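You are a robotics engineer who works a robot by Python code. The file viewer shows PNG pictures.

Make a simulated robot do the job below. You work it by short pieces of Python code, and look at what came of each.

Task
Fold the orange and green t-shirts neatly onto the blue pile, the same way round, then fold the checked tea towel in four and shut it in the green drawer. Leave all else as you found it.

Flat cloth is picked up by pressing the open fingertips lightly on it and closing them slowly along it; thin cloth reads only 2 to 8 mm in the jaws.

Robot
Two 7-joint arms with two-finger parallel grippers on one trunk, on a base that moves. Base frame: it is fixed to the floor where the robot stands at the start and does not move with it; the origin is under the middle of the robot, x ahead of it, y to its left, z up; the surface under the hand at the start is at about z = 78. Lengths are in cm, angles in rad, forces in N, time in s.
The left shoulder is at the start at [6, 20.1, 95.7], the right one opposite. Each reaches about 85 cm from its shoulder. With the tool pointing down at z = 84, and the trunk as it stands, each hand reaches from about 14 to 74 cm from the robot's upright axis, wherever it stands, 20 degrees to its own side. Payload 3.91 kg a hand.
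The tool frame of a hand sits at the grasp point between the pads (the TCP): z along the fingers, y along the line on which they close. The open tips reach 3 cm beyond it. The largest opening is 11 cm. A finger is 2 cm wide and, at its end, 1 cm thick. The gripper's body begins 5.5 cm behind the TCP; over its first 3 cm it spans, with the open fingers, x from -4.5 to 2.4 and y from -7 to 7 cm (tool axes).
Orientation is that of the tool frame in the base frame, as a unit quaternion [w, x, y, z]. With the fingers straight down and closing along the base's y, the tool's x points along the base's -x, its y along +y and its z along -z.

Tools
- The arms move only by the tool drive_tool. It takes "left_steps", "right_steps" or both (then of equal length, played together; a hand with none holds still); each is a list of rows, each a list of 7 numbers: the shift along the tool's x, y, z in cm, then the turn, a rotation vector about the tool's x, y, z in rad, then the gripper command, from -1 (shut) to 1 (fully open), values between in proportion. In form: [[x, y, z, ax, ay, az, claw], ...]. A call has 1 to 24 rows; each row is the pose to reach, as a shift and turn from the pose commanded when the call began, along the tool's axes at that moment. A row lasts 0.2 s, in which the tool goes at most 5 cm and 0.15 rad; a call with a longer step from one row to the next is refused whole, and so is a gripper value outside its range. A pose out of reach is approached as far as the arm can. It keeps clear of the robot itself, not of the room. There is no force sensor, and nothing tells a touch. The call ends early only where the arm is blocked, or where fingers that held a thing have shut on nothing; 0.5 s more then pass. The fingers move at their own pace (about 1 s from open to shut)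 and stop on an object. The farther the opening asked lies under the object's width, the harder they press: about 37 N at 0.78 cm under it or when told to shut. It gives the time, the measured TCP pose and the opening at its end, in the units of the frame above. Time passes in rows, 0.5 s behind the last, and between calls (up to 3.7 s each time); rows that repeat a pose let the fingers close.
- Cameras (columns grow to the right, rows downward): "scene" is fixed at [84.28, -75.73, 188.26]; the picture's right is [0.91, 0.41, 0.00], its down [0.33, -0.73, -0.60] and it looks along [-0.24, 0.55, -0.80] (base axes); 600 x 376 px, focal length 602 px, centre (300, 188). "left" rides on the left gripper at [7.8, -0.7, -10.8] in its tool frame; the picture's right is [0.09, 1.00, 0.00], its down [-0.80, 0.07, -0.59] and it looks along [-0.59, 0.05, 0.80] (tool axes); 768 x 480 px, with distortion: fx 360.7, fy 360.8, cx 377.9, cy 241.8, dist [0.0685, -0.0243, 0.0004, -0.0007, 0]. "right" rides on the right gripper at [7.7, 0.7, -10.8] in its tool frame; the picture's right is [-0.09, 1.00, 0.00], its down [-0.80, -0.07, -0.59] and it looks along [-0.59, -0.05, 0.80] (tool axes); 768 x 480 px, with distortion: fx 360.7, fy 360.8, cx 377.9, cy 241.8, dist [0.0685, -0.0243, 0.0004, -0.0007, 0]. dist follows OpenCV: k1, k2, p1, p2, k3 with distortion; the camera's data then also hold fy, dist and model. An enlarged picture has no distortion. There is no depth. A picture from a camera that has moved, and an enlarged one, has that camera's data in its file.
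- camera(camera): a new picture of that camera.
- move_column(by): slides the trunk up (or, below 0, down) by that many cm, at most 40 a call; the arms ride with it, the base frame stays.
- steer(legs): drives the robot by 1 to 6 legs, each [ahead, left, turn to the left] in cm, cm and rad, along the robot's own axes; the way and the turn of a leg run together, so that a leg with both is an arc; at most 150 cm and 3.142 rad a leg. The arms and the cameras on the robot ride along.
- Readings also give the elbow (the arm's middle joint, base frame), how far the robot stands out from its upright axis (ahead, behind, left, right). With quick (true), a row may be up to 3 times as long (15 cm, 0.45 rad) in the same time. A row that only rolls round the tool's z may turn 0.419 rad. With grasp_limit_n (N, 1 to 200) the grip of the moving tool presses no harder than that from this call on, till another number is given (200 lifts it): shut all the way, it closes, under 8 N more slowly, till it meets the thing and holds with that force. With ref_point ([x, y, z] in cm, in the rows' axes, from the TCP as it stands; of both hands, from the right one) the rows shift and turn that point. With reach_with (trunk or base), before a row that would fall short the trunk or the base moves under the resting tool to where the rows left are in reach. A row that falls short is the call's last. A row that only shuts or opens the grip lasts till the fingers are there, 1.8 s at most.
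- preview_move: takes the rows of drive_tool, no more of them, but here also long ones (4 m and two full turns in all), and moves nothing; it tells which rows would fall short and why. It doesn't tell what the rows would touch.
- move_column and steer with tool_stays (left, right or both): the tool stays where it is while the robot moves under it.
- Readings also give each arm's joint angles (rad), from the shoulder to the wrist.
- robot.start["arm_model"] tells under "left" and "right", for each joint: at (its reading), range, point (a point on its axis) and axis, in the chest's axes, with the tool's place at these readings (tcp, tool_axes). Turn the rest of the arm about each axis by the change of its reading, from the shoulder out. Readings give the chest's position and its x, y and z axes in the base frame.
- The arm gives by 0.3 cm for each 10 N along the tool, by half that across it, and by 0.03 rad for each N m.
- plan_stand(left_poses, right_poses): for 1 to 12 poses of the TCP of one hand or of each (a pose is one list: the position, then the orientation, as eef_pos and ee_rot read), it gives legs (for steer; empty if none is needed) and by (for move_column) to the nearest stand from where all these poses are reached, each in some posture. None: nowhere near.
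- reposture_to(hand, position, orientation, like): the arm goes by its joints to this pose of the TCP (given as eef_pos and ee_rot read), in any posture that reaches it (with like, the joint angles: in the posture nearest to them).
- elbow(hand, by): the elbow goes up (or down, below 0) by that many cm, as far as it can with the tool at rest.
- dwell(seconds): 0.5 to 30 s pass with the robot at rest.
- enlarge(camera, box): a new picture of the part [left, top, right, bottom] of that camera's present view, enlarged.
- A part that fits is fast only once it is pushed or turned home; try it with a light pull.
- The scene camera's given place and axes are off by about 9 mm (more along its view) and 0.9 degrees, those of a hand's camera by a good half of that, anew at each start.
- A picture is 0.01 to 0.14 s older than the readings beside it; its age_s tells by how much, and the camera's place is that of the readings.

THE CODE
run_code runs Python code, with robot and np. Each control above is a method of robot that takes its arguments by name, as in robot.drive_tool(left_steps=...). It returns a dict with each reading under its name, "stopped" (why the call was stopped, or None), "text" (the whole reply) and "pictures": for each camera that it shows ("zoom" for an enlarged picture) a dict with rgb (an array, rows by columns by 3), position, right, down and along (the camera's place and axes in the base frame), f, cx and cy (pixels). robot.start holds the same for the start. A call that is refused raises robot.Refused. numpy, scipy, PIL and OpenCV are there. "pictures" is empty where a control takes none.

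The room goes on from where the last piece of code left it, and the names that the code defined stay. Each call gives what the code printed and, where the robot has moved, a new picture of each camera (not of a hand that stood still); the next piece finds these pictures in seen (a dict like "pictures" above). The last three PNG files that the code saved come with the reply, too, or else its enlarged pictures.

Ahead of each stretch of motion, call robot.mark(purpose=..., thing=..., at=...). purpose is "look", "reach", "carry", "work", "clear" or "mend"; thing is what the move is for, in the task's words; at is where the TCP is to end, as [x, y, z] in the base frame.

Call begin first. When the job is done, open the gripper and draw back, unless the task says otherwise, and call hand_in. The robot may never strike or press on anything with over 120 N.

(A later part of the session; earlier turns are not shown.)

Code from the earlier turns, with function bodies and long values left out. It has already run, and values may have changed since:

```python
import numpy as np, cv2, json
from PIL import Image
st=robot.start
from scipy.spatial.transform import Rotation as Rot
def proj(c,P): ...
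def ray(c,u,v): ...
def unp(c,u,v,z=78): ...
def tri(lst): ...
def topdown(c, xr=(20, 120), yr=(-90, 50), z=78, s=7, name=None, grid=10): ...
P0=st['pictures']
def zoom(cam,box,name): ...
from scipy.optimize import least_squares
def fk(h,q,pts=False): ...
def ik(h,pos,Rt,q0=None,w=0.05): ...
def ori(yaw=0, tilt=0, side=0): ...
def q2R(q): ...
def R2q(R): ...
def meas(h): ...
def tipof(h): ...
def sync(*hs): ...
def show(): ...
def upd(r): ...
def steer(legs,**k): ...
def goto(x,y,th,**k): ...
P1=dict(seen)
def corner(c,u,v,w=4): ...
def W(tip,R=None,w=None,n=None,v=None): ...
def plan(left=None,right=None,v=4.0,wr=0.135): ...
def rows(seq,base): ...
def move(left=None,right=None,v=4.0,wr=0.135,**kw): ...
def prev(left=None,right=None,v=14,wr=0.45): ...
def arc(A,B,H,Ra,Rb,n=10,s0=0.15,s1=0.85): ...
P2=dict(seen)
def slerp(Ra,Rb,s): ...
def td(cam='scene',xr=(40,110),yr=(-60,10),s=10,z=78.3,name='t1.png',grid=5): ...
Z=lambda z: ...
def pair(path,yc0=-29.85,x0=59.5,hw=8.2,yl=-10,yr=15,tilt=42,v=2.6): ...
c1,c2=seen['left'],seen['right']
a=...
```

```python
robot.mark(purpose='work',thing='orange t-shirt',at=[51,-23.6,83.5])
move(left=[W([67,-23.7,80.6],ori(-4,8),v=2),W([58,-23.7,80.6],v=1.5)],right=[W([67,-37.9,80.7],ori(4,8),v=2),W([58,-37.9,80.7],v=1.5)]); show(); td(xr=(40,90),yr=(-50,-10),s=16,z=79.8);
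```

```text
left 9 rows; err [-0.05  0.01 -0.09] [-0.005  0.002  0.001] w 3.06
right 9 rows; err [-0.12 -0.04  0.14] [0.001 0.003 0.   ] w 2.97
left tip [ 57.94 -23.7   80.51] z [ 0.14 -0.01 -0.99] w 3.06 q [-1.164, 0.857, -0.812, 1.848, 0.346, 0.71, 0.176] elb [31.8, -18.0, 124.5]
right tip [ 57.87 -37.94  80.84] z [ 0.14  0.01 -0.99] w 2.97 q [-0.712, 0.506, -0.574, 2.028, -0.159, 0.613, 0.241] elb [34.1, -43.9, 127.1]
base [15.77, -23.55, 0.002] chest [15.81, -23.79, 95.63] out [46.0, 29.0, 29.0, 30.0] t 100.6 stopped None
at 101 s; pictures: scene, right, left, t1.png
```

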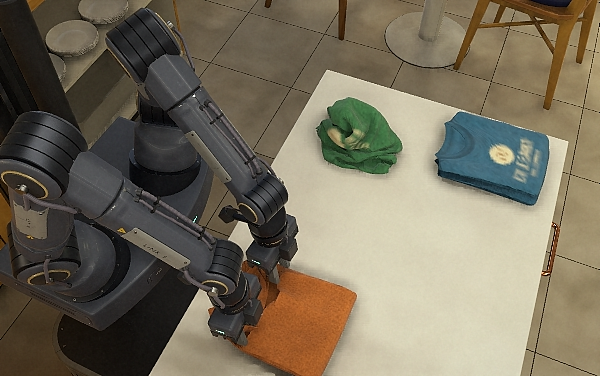

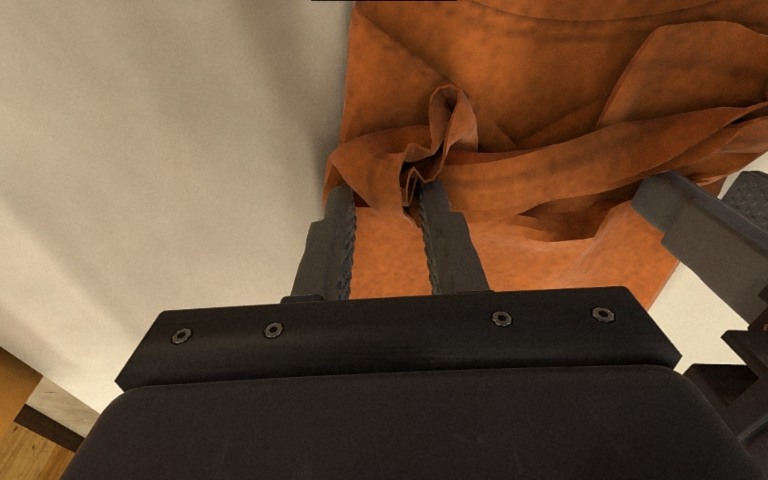

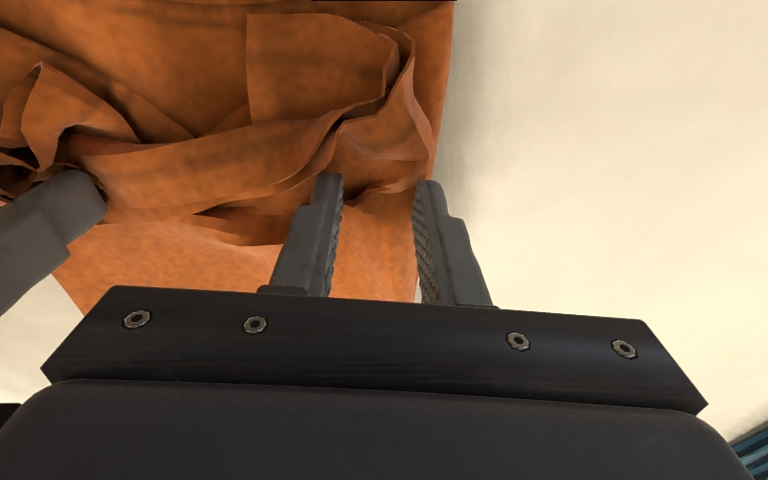

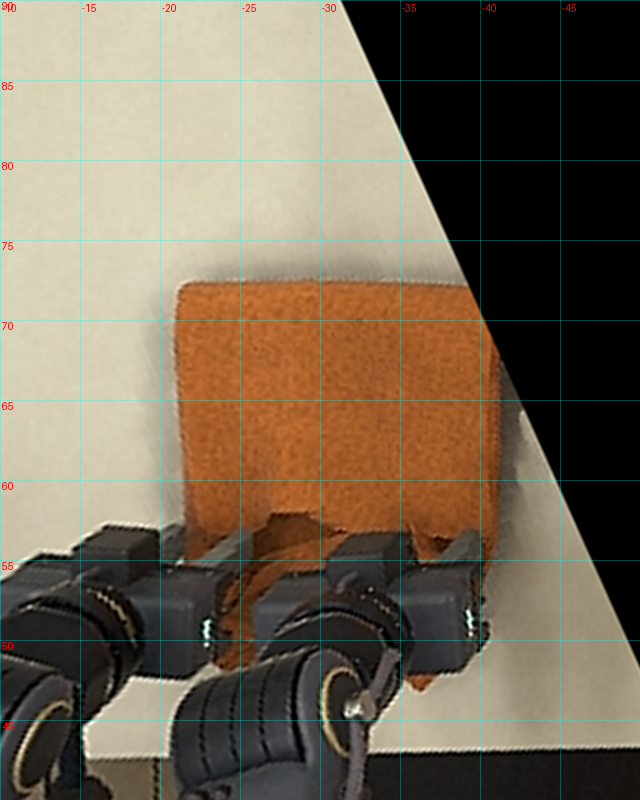

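```python
move(left=[W([49,-23.7,80.1],ori(-4,4),v=1.5),W([48.5,-23,85],v=3),W([50,-8,95],ori(-20,0))],right=[W([49,-37.9,80.2],ori(4,4),v=1.5),W([48.5,-38,85],v=3),W([48,-36,94],ori(4,0),5)]); show(); td(xr=(40,90),yr=(-50,-10),s=16,z=79.8); td('right',name='t2.png',xr=(40,80),yr=(-45,-15),s=18,z=80);td('left',name='t3.png',xr=(40,80),yr=(-45,-15),s=18,z=80);
```

```text
left 14 rows; err [ 0.01 -0.03 -0.13] [-0.006  0.001  0.001] w 3.06
right 14 rows; err [-0.13 -0.03  0.08] [ 0.002  0.004 -0.002] w 4.95
left tip [50.01 -8.05 94.87] z [-0.   -0.01 -1.  ] w 3.06 q [-1.485, 0.194, -1.211, 1.95, -0.161, 1.222, -0.016] elb [22.2, 1.7, 129.1]
right tip [ 47.86 -36.02  94.08] z [-0.  0. -1.] w 4.95 q [-1.07, 0.11, -0.593, 2.007, -0.264, 1.222, 0.522] elb [23.5, -52.3, 128.4]
base [15.76, -23.55, 0.002] chest [15.75, -23.76, 95.66] out [39.0, 29.0, 32.0, 36.0] t 104.9 stopped None
at 105 s; pictures: scene, right, left, t1.png, t2.png, t3.png
```

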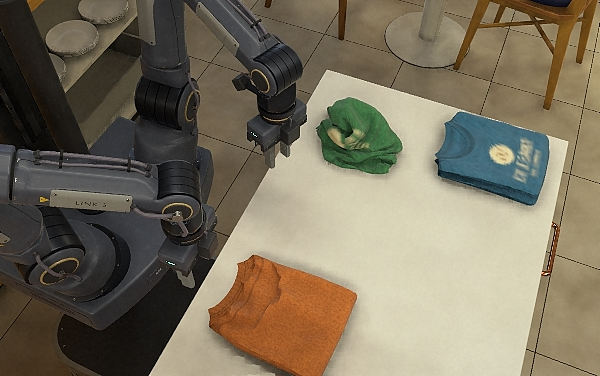

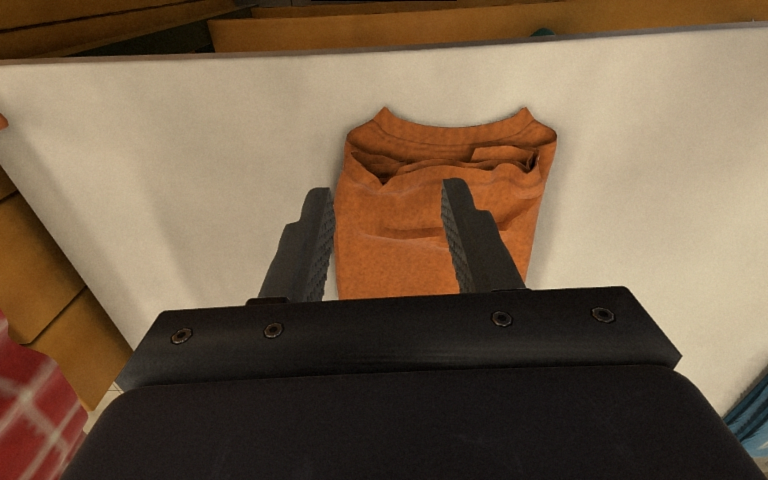

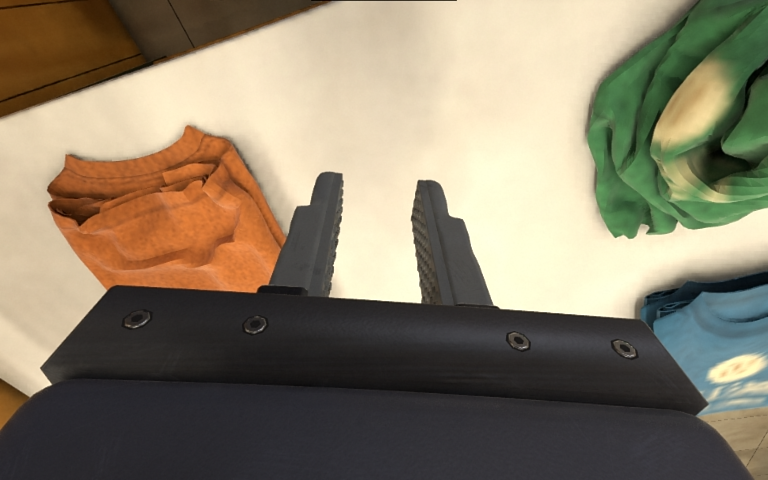

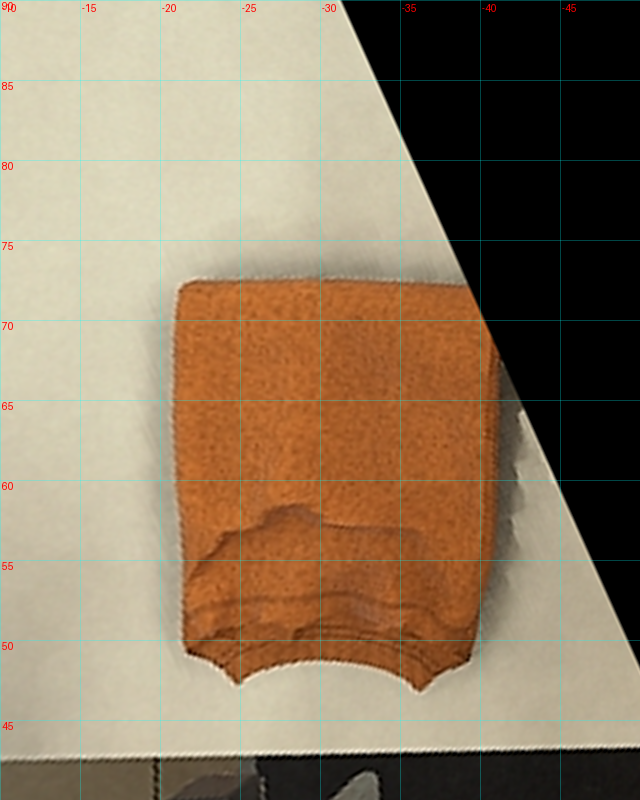

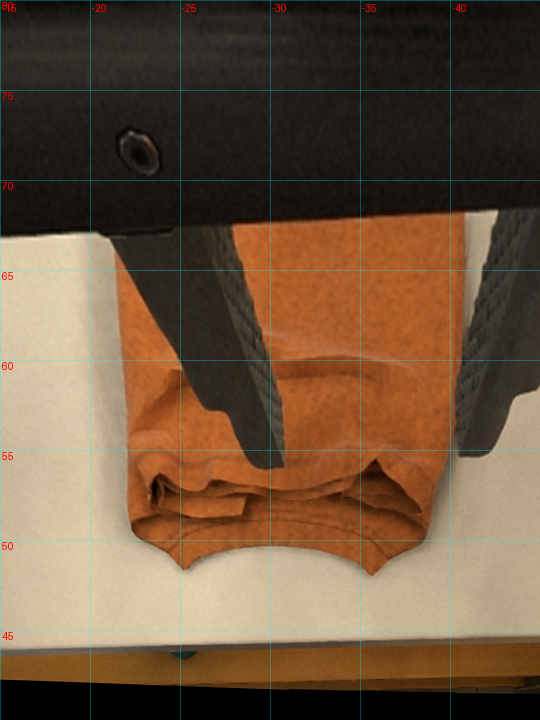

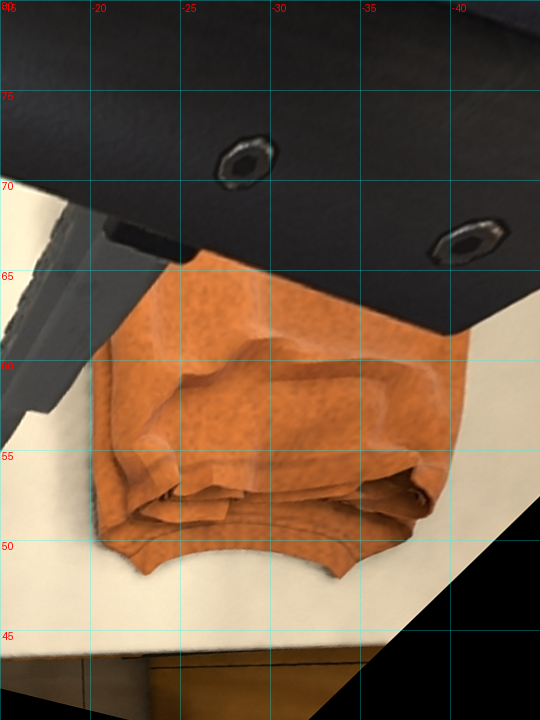

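```python
C=np.array([62.3,-30.6,0])
prev(right=[W(C+Z(84),ori(-90),11),W(C+Z(78.7)),W([65,-24,78.7],ori(0)),W([65,-22,78.7],ori(90))])
robot.mark(purpose='reach',thing='orange t-shirt',at=[62.3,-30.6,81.7])
move(left=[W([52,4,100],ori(-40,0),3.6)],right=[W(C+Z(83),ori(-88),11),W(C+Z(80),v=2),W(C+Z(78.6),v=0.7)],wr=0.145)
robot.mark(purpose='work',thing='orange t-shirt',at=[65,-22,81.7])
move(right=[W(C+[0.6,1.2,78.6],ori(-62),n=6)]); show(); td(xr=(40,90),yr=(-50,0),s=14,z=79.8);
```

```text
every row is in reach
left 16 rows; err [ 0.04  0.13 -0.18] [-0.006  0.     0.002] w 3.66
right 16 rows; err [-0.07  0.06  0.21] [-0.006 -0.    -0.004] w 10.95
right 6 rows; err [-0.09  0.04  0.21] [ 0.002 -0.004 -0.005] w 10.95
left tip [52.04  4.1  99.82] z [-0.   -0.01 -1.  ] w 3.66 q [-1.389, -0.045, -1.274, 1.747, -0.387, 1.459, -0.525] elb [21.4, 9.4, 126.9]
right tip [ 62.82 -29.35  78.81] z [ 0.  0. -1.] w 10.95 q [-0.81, 0.862, -0.648, 1.662, 0.194, 0.853, 1.274] elb [39.4, -34.0, 122.7]
base [15.76, -23.55, 0.002] chest [15.79, -23.66, 95.67] out [54.0, 29.0, 40.0, 30.0] t 110.2 stopped None
at 110 s; pictures: scene, right, left, t1.png
```

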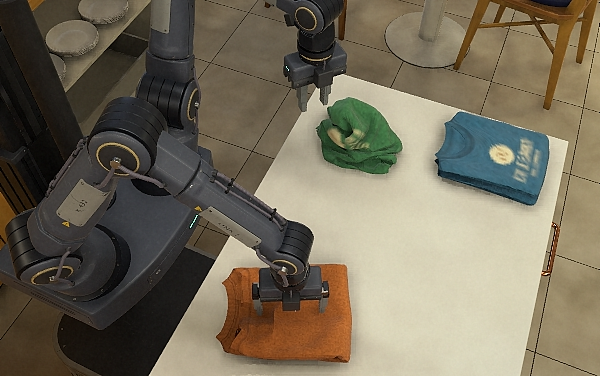

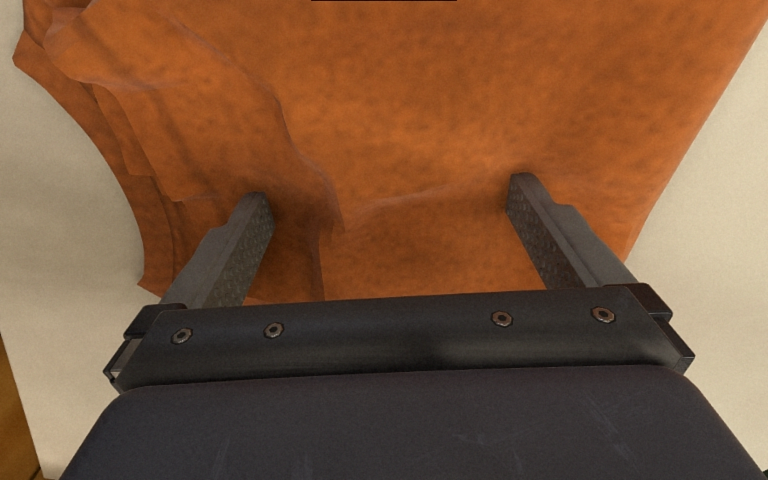

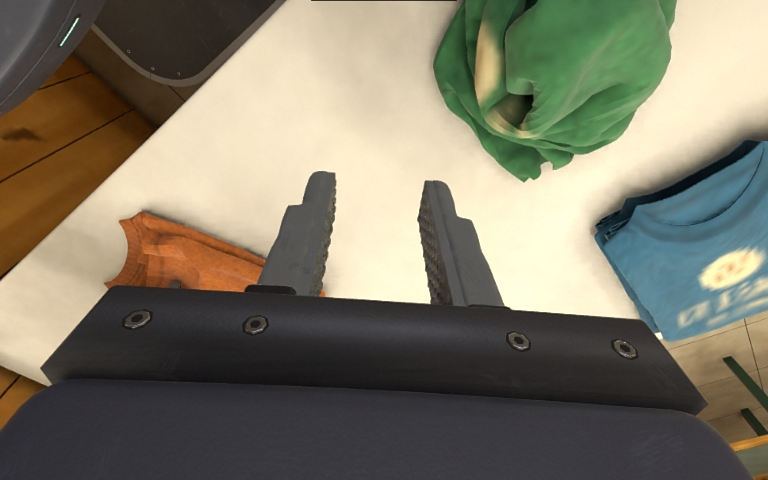

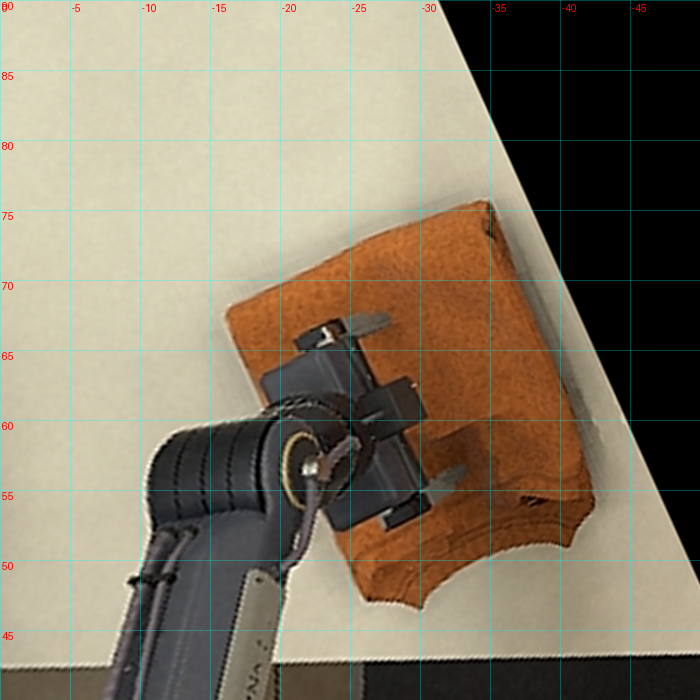

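```python
move(right=[W([64,-26,78.6],ori(17),n=12),W([65,-23,78.6],ori(96),n=12)])
robot.mark(purpose='reach',thing='orange t-shirt',at=[74,-31,92])
move(right=[W([65,-23,83],v=2.5),W([74,-32,90],ori(90),4.2)]); show(); td(xr=(40,90),yr=(-50,0),s=14,z=79.3); td('right',name='t2.png',xr=(48,85),yr=(-40,-8),s=20,z=79.3);
```

```text
right 24 rows; err [-0.12  0.06  0.2 ] [ 0.003  0.003 -0.001] w 10.95
right 6 rows; err [-0.08  0.02  0.08] [0.    0.006 0.006] w 4.17
left tip [52.06  4.08 99.83] z [-0.   -0.01 -1.  ] w 3.66 q [-1.389, -0.051, -1.269, 1.747, -0.393, 1.463, -0.522] elb [21.3, 9.5, 126.8]
right tip [ 73.9  -31.98  90.08] z [-0.01 -0.   -1.  ] w 4.17 q [-0.298, 0.843, 0.045, 1.04, -0.368, 1.393, -1.155] elb [45.8, -44.6, 119.29]
base [15.76, -23.55, 0.002] chest [15.84, -23.69, 95.63] out [64.0, 29.0, 40.0, 29.0] t 119.4 stopped None
at 119 s; pictures: scene, right, t1.png, t2.png
```

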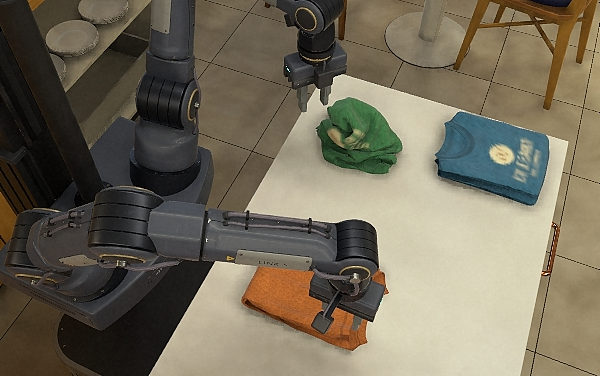

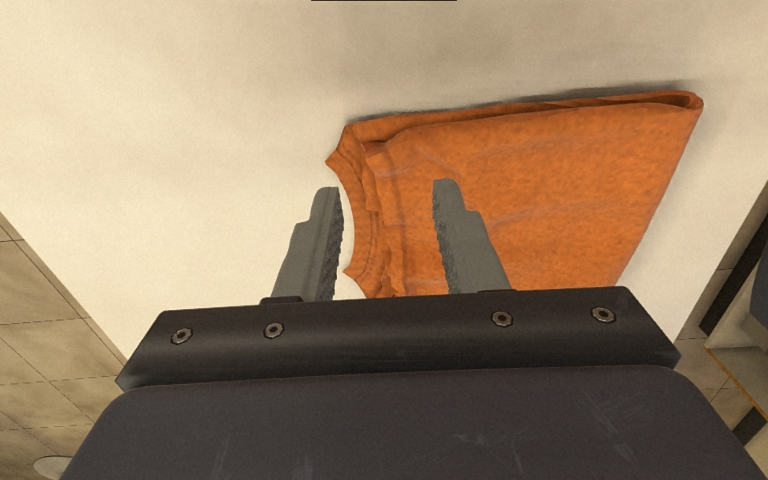

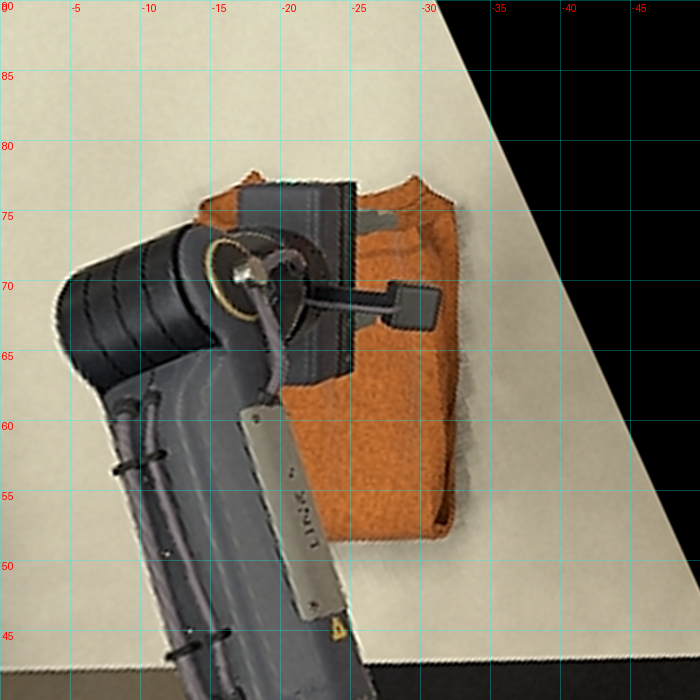

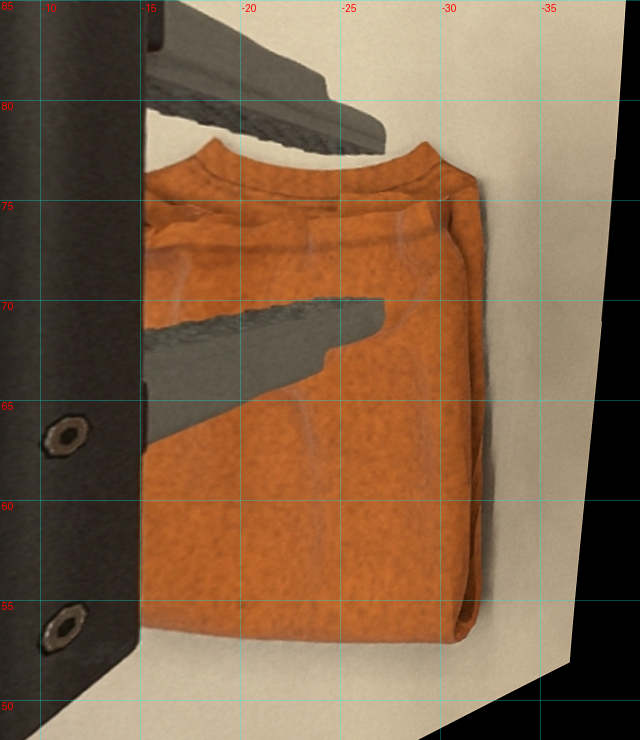

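```python
def oy(yaw,pitch=0,inw=0):
    # pitch about world y: fingers swing toward +x
    return Rot.from_euler('y',-pitch,degrees=True).as_matrix()@ori(yaw,inw)
print(oy(90,20,10)[:,2],oy(-90,20,10)[:,2])
yl,yr=-17.2,-29.7
def both(l): # (x,z,pitch,w,n,v)
    return dict(left=[W([x,yl,z],oy(-90,p,12),w,n,v) for x,z,p,w,n,v in l],right=[W([x,yr,z],oy(90,p,12),w,n,v) for x,z,p,w,n,v in l])
prev(**both([(75,84,-8,5.4,None,None),(75,78.5,-8,5.4,None,None),(73,78.5,-17,0,None,None),(66,106,5,0,None,None)]))
robot.mark(purpose='reach',thing='orange t-shirt',at=[75.4,-17,81.4])
move(**both([(75,83,-8,5.4,None,None)]),v=4.6); show(); td('left',name='t1.png',xr=(60,85),yr=(-38,-8),s=22,z=79); td('right',name='t2.png',xr=(60,85),yr=(-38,-8),s=22,z=79);
```

```text
[ 0.33682409  0.17364818 -0.92541658] [ 0.33682409 -0.17364818 -0.92541658]
every row is in reach
left 8 rows; err [-0.01  0.03 -0.12] [-0.001  0.006 -0.001] w 5.46
right 8 rows; err [-0.11 -0.01  0.04] [ 0.001 -0.003  0.001] w 5.28
left tip [ 74.98 -17.18  82.89] z [-0.14 -0.21 -0.97] w 5.46 q [-0.454, 1.072, -0.595, 0.944, 0.4, 1.393, -1.543] elb [48.3, -10.2, 115.3]
right tip [ 74.9  -29.7   83.04] z [-0.13  0.21 -0.97] w 5.28 q [-0.157, 1.004, 0.131, 0.955, -0.216, 1.356, -1.234] elb [49.8, -45.9, 114.2]
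base [15.76, -23.55, 0.002] chest [15.94, -23.75, 95.61] out [68.0, 29.0, 30.0, 30.0] t 122.3 stopped None
at 122 s; pictures: scene, right, left, t1.png, t2.png
```

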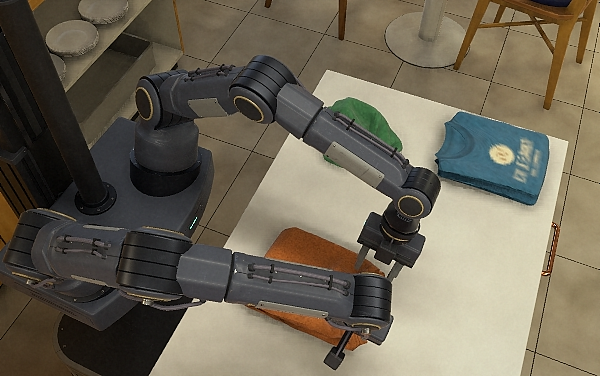

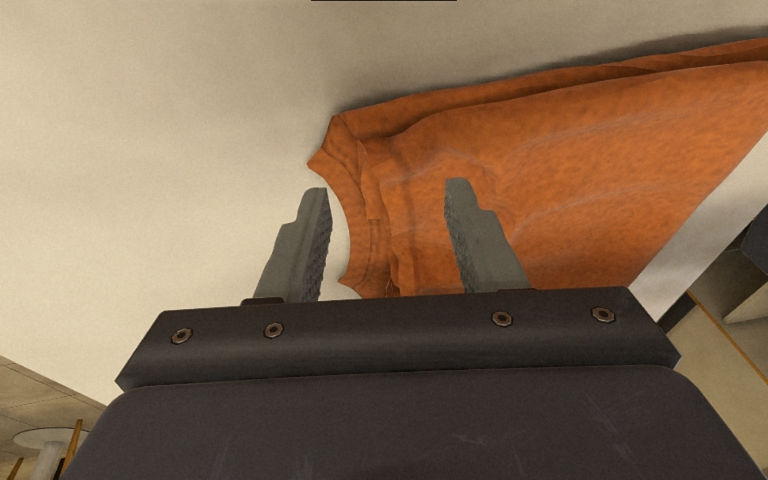

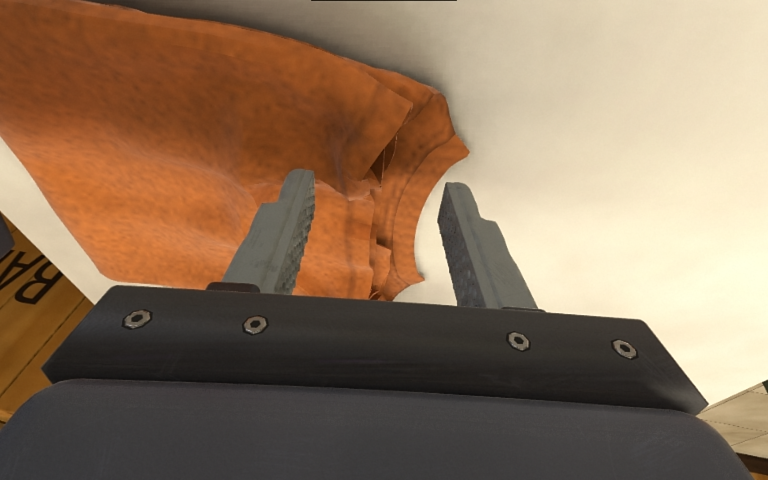

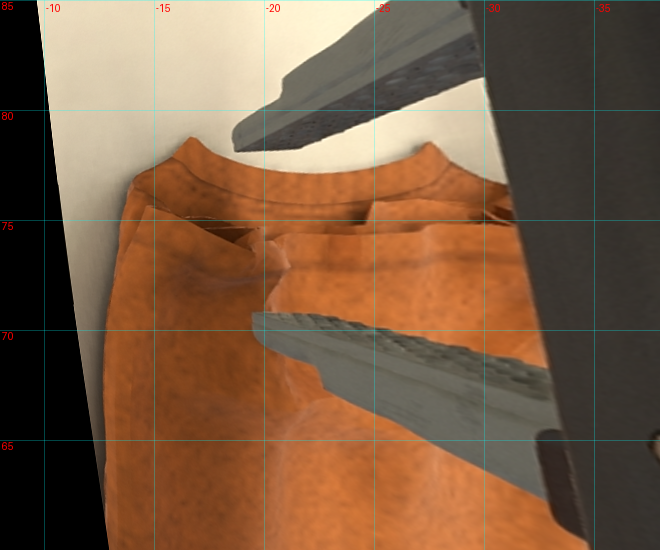

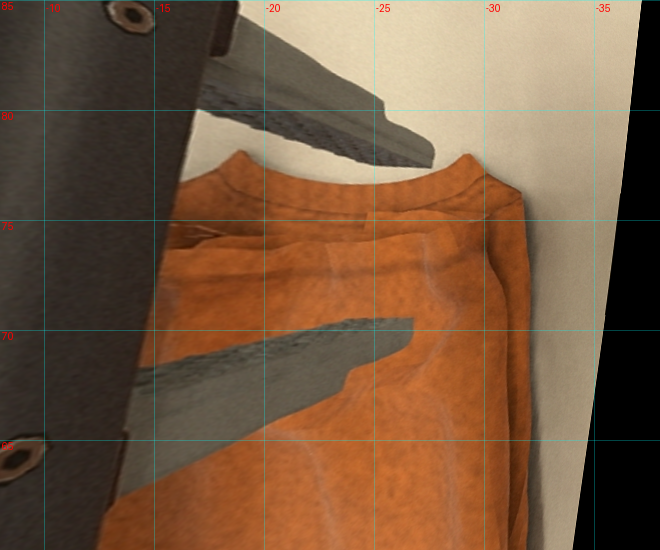

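```python
yl,yr=-16.5,-29.5
a=both([(75.2,80.5,-8,5.4,None,2),(75.2,78.5,-8,5.4,None,0.8),(75.2,78.5,-8,5.4,1,None),(73.1,78.5,-17,1.0,9,None),(73.0,78.5,-17,0,4,None)])
for w in a['right']: w['tip'][2]-=0.1
move(**a); print(tipof('left'),tipof('right'))
robot.mark(purpose='carry',thing='orange t-shirt',at=[70,-16.5,89])
move(**both([(71.5,83,-12,0,None,1.6),(69,88,-5,0,None,2)])); show()
```

```text
left 19 rows; err [ 0.01 -0.03  0.24] [-0.011  0.003 -0.001] w 0.75
right 19 rows; err [-0.01  0.01  0.32] [-0.001  0.    -0.002] w 0.69
[ 73.00367688 -16.56467656  78.75341586] [ 72.99208571 -29.48638688  78.72374097]
left 7 rows; err [-0.01  0.05 -0.14] [-0.002  0.005  0.   ] w 0.72
right 7 rows; err [-0.06 -0.01 -0.01] [0.002 0.002 0.002] w 0.66
left tip [ 68.98 -16.46  87.86] z [-0.09 -0.21 -0.97] w 0.72 q [-0.621, 0.824, -0.656, 1.283, 0.353, 1.283, -1.559] elb [41.8, -9.3, 122.2]
right tip [ 68.94 -29.5   87.99] z [-0.09  0.21 -0.97] w 0.66 q [-0.192, 0.75, 0.15, 1.276, -0.218, 1.253, -1.155] elb [44.3, -48.2, 120.4]
base [15.76, -23.55, 0.002] chest [15.9, -23.76, 95.63] out [60.0, 29.0, 30.0, 32.0] t 129.5 stopped None
at 129 s; pictures: scene, right, left
```

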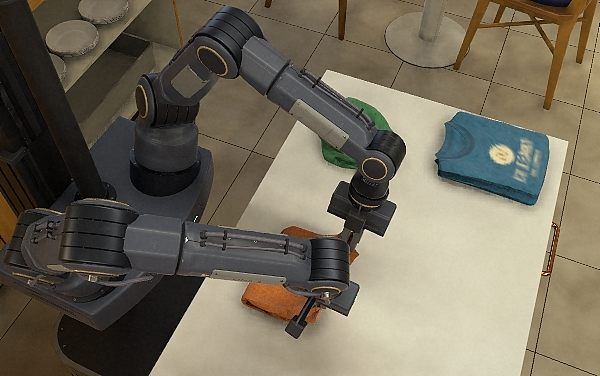

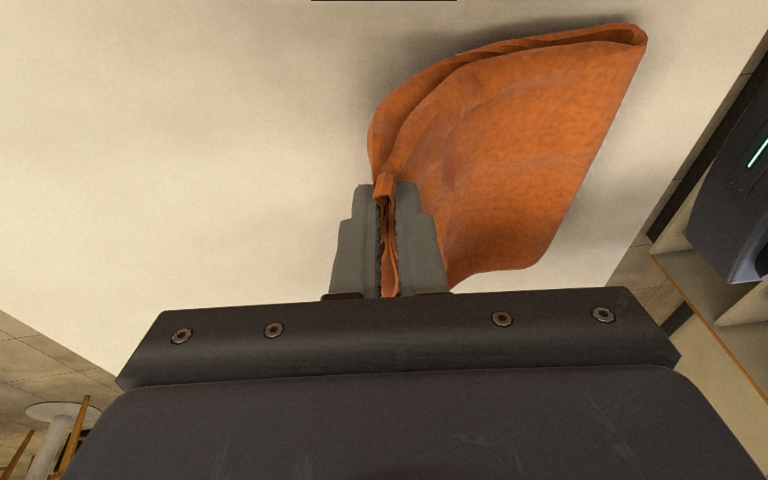

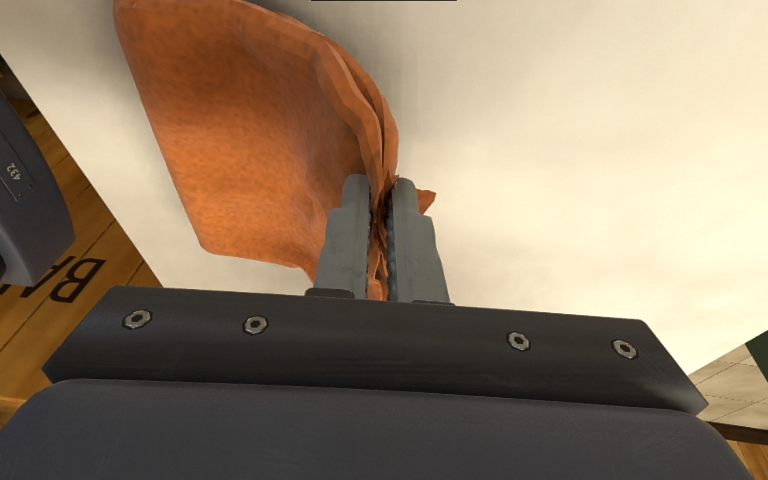

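```python
import copy
def corr(c,p):
    d=dict(c); B=np.stack([c['right'],c['down'],c['along']],1); U,_,Vt=np.linalg.svd(B); B=U@Vt
    B2=B@Rot.from_rotvec(p[3:]).as_matrix(); d['position']=c['position']+B@p[:3]; d['right'],d['down'],d['along']=B2.T; d['cal']=True; return d
obs={'A':([('scene',P0,248,268),('right',P0,352,158),('right',P2,667,67)],78.3),
'B':([('scene',P0,222,317),('right',P0,236,169),('right',P2,532,85)],78.3),
'C':([('scene',P0,364,254),('left',P1,355,163),('right',P1,728,172),('left',P2,341,281),('right',P2,718,238)],78.3),
'D':([('scene',P0,376,243),('left',P1,390,181),('right',P1,763,183),('left',P2,407,281),('right',P2,745,247)],78.3),
'E':([('scene',P0,327,69),('left',P0,683,21)],78.05),
'F':([('right',P0,92,277),('right',P1,246,142),('right',P2,327,215)],78.3),
'G':([('right',P1,359,209),('right',P2,412,263)],78.3),
'H':([('right',P1,328,224),('right',P2,386,275)],78.3),
'I':([('scene',P0,547,108),('left',P0,698,231)],0),
'K':([('scene',P0,344.5,206),('left',P1,471,78),('left',P2,445,46)],78.3)}
def toolpt(h,r,p): return np.array(r[h+'_eef_pos'])+q2R(r[h+'_ee_rot'])@np.array(p)
fix=[('left',P0['left'],toolpt('left',st,[1,-5.5,3]),245,165),('left',P0['left'],toolpt('left',st,[1,5.5,3]),511,187),
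('right',P0['right'],toolpt('right',st,[1,-5.5,3]),263,192),('right',P0['right'],toolpt('right',st,[1,5.5,3]),512,174),
('left',P0['left'],toolpt('left',st,[1,-2.01,3]),331,172),('left',P0['left'],toolpt('left',st,[1,2.01,3]),430,181),
('right',P0['right'],toolpt('right',st,[1,-1.6,3]),347,186),('right',P0['right'],toolpt('right',st,[1,1.6,3]),423,180)]
for n,c,P,u,v in fix: print(n,np.round(proj(c,P),1),u,v)
names=list(obs); X0=np.array([unp(o[0][-1][1][o[0][-1][0]],*o[0][-1][2:],o[1])[:2] for o in obs.values()])
idx={'scene':0,'left':6,'right':12}
def res(x):
    r=[]
    for i,(n,(l,z)) in enumerate(obs.items()):
        P=np.r_[x[18+2*i:20+2*i],z]
        for cam,PP,u,v in l: r+=list((proj(corr(PP[cam],x[idx[cam]:idx[cam]+6]),P)-[u,v])/(1.0 if cam=='scene' else 2))
    for cam,c,P,u,v in fix: r+=list((proj(corr(c,x[idx[cam]:idx[cam]+6]),P)-[u,v])/2.5)
    for cam,s in (('scene',(0.8,0.012)),('left',(0.35,0.007)),('right',(0.35,0.007))):
        p=x[idx[cam]:idx[cam]+6]; r+=list(p[:3]/s[0])+list(p[3:]/s[1])
    return np.array(r)
sol=least_squares(res,np.r_[np.zeros(18),X0.ravel()]); print(np.round(sol.x[:18].reshape(3,6),3),np.sqrt(np.mean(sol.fun**2)))
print(dict(zip(names,np.round(sol.x[18:].reshape(-1,2),1).tolist())))
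CAL={k:sol.x[i:i+6] for k,i in idx.items()}
def cam(n): return corr(robot.camera(camera=n)['pictures'][n],CAL[n])
def td(n='scene',xr=(40,110),yr=(-60,10),s=10,z=78.3,name='t1.png',grid=5):
    c=cam(n); topdown(c,xr=xr,yr=yr,s=s,z=z,name=name,grid=grid); return c
def zoom(n,box,name):
    c=robot.enlarge(camera=n,box=box)['pictures']['zoom']; Image.fromarray(c['rgb']).save(name); return corr(c,CAL[n])
zp=zoom('scene',[420,100,580,215],'z1.png')
topdown(zp,xr=(70,110),yr=(10,45),s=20,z=78.3,name='t1.png',grid=5); topdown(zp,xr=(70,110),yr=(10,45),s=20,z=82,name='t2.png',grid=5)
l1=corr(P1['left'],CAL['left']); s0=corr(P0['scene'],CAL['scene'])
print(tri([(l1,746,250),(s0,444,124)]),tri([(l1,628,240),(s0,435,154)]))
```

```text
left [243.8 166.1] 245 165
left [507.2 187.5] 511 187
right [248.2 186.2] 263 192
right [512.6 165.2] 512 174
left [330.1 173.6] 331 172
left [425.6 181.3] 430 181
right [339.9 179.4] 347 186
right [416.2 173.3] 423 180
[[ 3.550e-01 -2.060e-01  8.660e-01 -6.000e-03  3.000e-03 -1.600e-02]
 [-1.270e-01  5.800e-02  7.900e-02  1.000e-03  1.000e-03  3.000e-03]
 [-3.820e-01 -1.260e-01 -1.137e+00 -3.000e-03  5.000e-03 -6.000e-03]] 0.6212788785630702
{'A': [50.8, -24.3], 'B': [51.1, -36.0], 'C': [71.0, -11.0], 'D': [72.5, -7.4], 'E': [41.9, 37.3], 'F': [63.9, -57.5], 'G': [72.1, -47.7], 'H': [73.8, -51.3], 'I': [107.0, 136.3], 'K': [62.5, -1.6]}
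(array([75.82107789, 28.8566061 , 81.2622156 ]), [np.float64(0.07156968748494513), np.float64(0.07156968748494687)]) (array([76.64406567, 18.81914127, 80.19886267]), [np.float64(0.7341603326155154), np.float64(0.7341603326155215)])
at 130 s; pictures: z1.png, t1.png, t2.png
```

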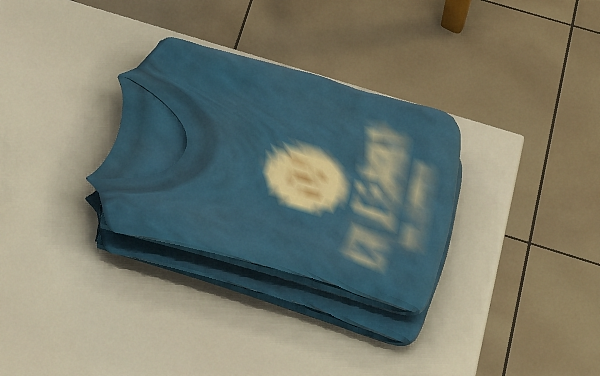

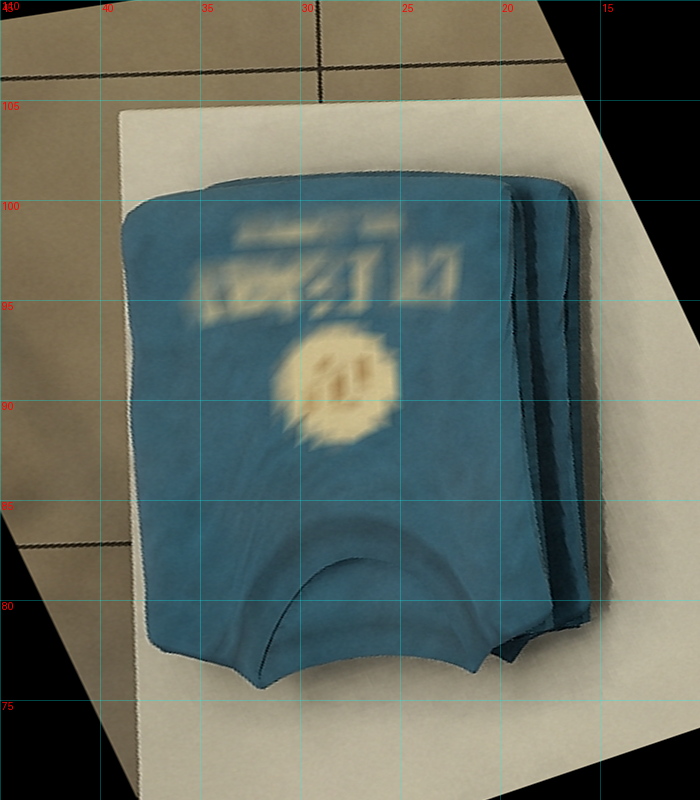

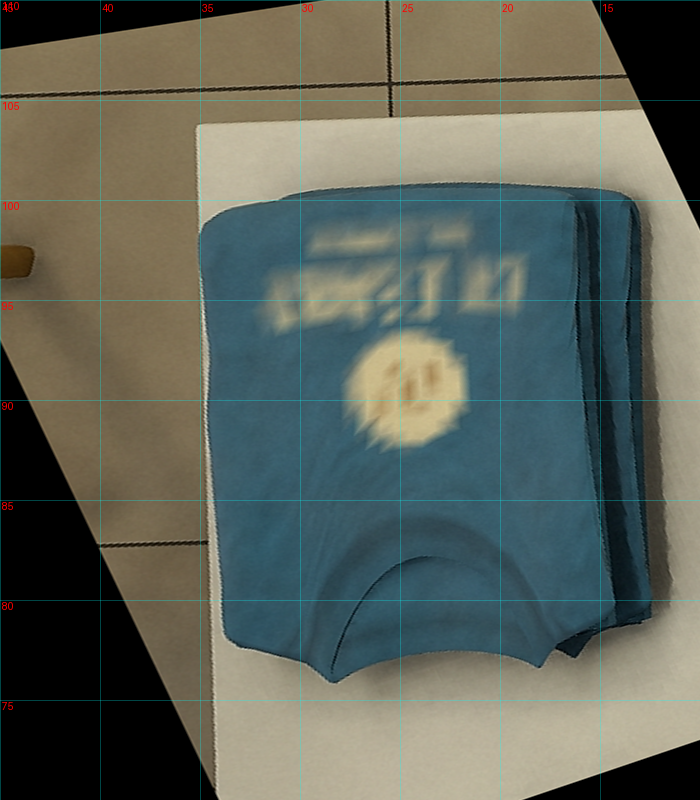

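```python
robot.mark(purpose='carry',thing='orange t-shirt',at=[80,31,112])
move(**both([(67,95,0,0,None,2.5),(69,100,8,0,None,2.5),(79,100,18,0,None,2.5)]))
upd(robot.move_column(by=12)); sync()
goto(14.4,24.4,0.02); show(); zoom('scene',[330,0,600,215],'z1.png');
```

```text
left 10 rows; err [-0.03  0.06 -0.09] [-0.003  0.006  0.002] w 0.72
right 10 rows; err [-0.08 -0.03  0.03] [-0.003 -0.003 -0.001] w 0.66
left tip [ 77.03  33.51 111.87] z [ 0.3  -0.2  -0.93] w 0.72 q [-0.642, 0.777, -0.693, 0.998, 0.312, 1.211, -1.55] elb [38.5, 40.6, 135.1]
right tip [ 77.2   20.49 112.01] z [ 0.3   0.21 -0.93] w 0.66 q [-0.286, 0.709, 0.124, 0.997, -0.333, 1.204, -1.206] elb [41.5, 2.5, 133.8]
base [13.83, 25.14, 0.019] chest [14.14, 25.0, 107.59] out [66.0, 29.0, 30.0, 31.0] t 137.4 stopped None
at 137 s; pictures: scene, right, left, z1.png
```

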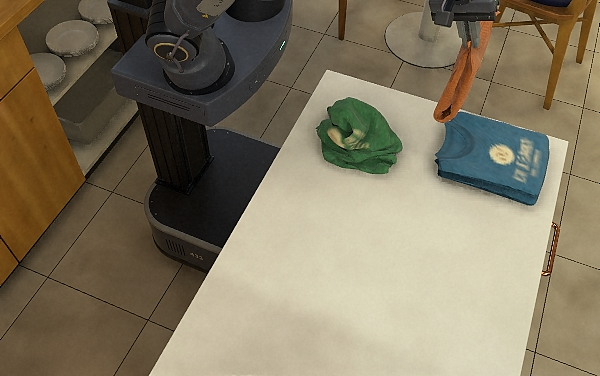

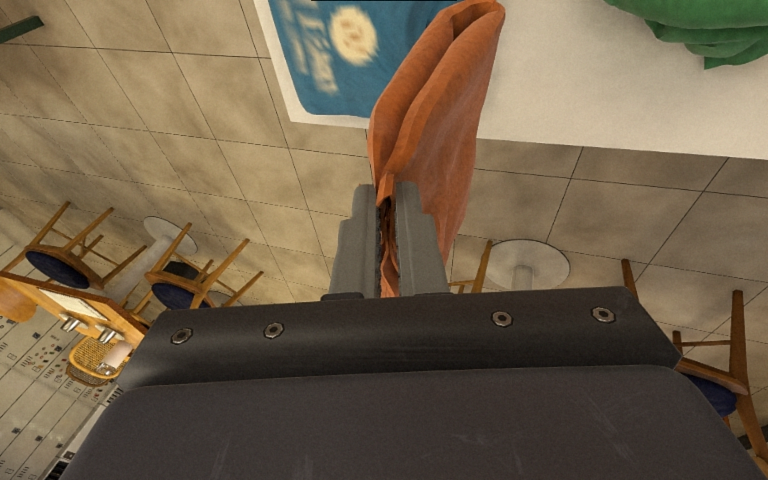

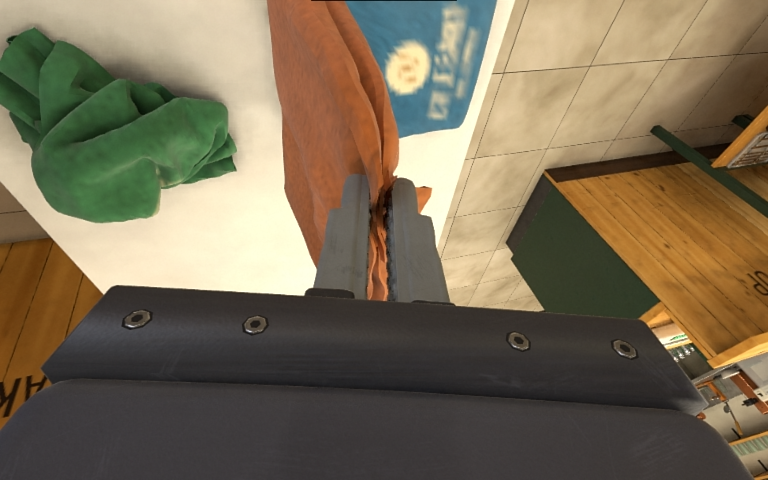

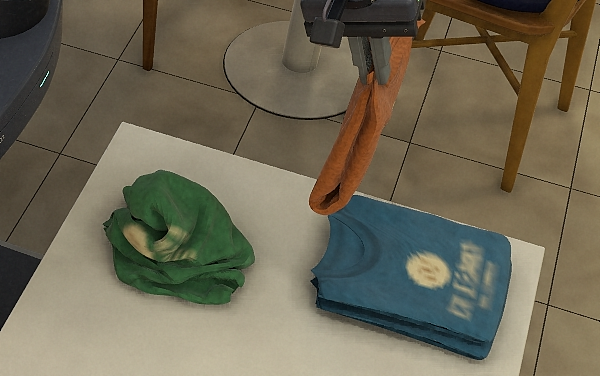

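```python
P4={k:corr(v,CAL[k]) for k,v in seen.items()}
zs=zoom('scene',[330,0,600,215],'z1.png')
print(tri([(zs,322,213),(P4['right'],487,0)]))
def pl(l,ym0=24.6,yaw=3):
    L=[];Rr=[]; Rz=Rot.from_euler('z',yaw,degrees=True).as_matrix()
    for x,z,p,w,n,v in l:
        c=np.array([x,ym0+(x-80)*0.04,z])
        L.append(W(c+Rz@[0,6.5,0],Rz@oy(-90,p,12),w,n,v)); Rr.append(W(c+Rz@[0,-6.5,0],Rz@oy(90,p,12),w,n,v))
    return dict(left=L,right=Rr)
N=None
prev(**pl([(90,108,38,0,N,N),(97.5,103,52,0,N,N),(96.5,98,52,0,N,N),(92,91.5,52,0,N,N),(82,83.5,52,0,N,N)]))
topdown(P4['right'],xr=(-60,300),yr=(40,320),z=0,s=2.5,name='t1.png',grid=20);topdown(P4['left'],xr=(60,320),yr=(-200,80),z=0,s=2.8,name='t2.png',grid=20)
```

```text
(array([75.56874648, 18.12279109, 92.3904654 ]), [np.float64(0.4216659397415403), np.float64(0.4216659397415566)])
every row is in reach
at 138 s; pictures: scene, z1.png, t1.png, t2.png
```

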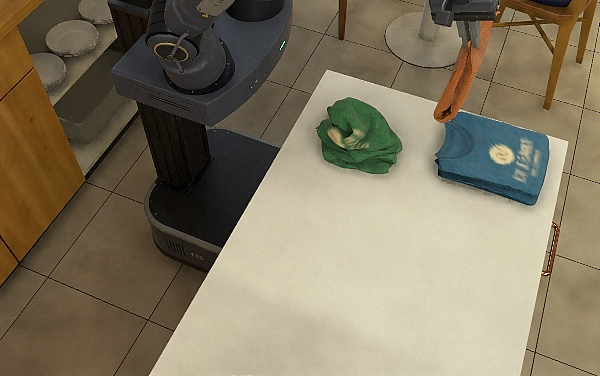

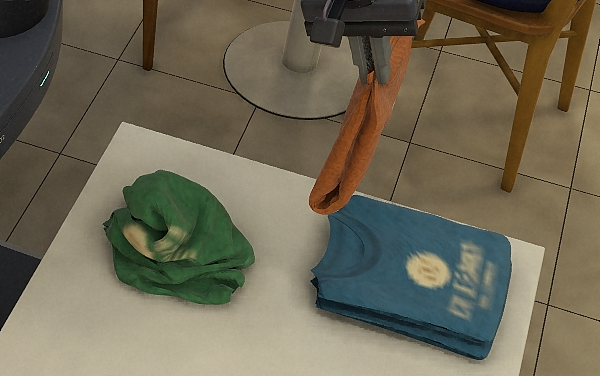

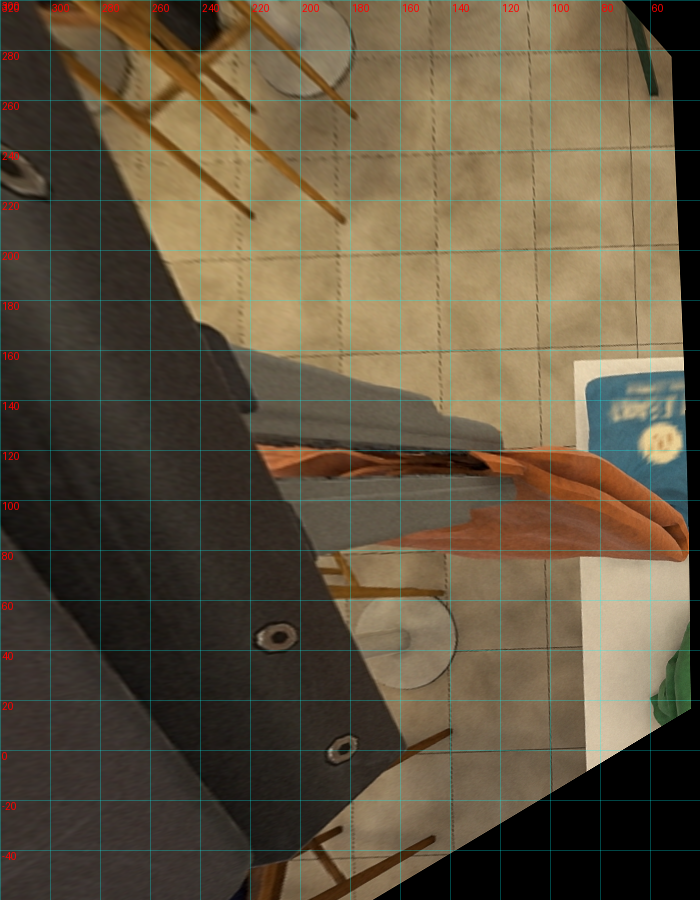

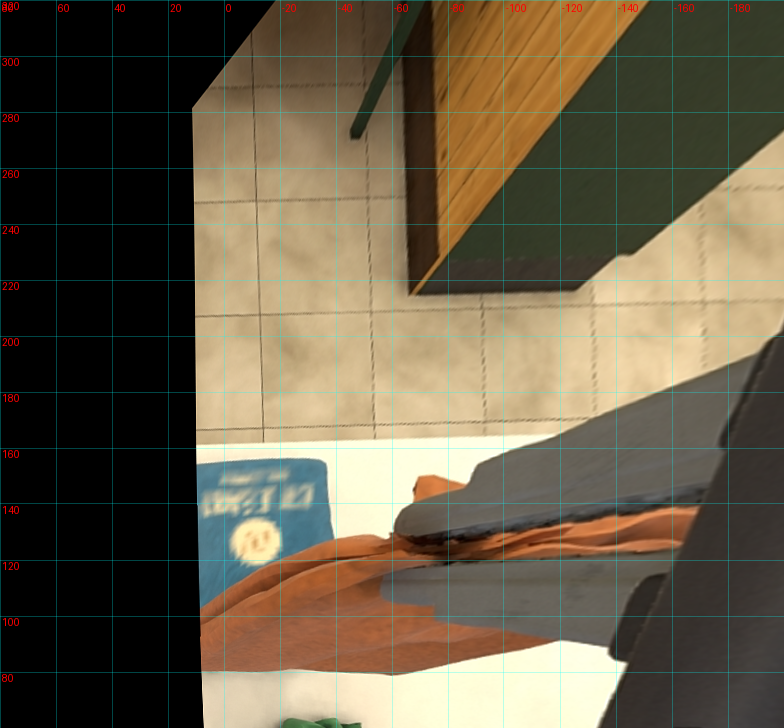

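```python
prev(**pl([(90,108,40,0,N,N),(99,103,58,0,N,N)]))
robot.mark(purpose='carry',thing='orange t-shirt',at=[96.5,32,104])
move(**pl([(90,108,40,0,N,2.5),(99,103,58,0,N,2)])); show(); zs=zoom('scene',[420,20,600,215],'z1.png')
```

```text
every row is in reach
left 12 rows; err [ 0.03  0.03 -0.05] [-0.001  0.003 -0.003] w 0.72
right 12 rows; err [-0.08  0.02  0.08] [-0.004  0.003  0.003] w 0.66
left tip [ 98.68  31.87 102.95] z [ 0.84 -0.17 -0.52] w 0.72 q [-0.389, 1.192, -0.52, 0.754, 0.414, 0.297, -1.752] elb [48.6, 39.0, 123.4]
right tip [ 99.26  18.9  103.07] z [ 0.82  0.25 -0.52] w 0.66 q [-0.11, 1.127, 0.117, 0.75, -0.478, 0.328, -1.429] elb [50.7, 3.8, 122.4]
base [13.83, 25.14, 0.019] chest [14.22, 25.05, 107.58] out [86.0, 29.0, 29.0, 29.0] t 141.8 stopped None
at 142 s; pictures: scene, right, left, z1.png
```

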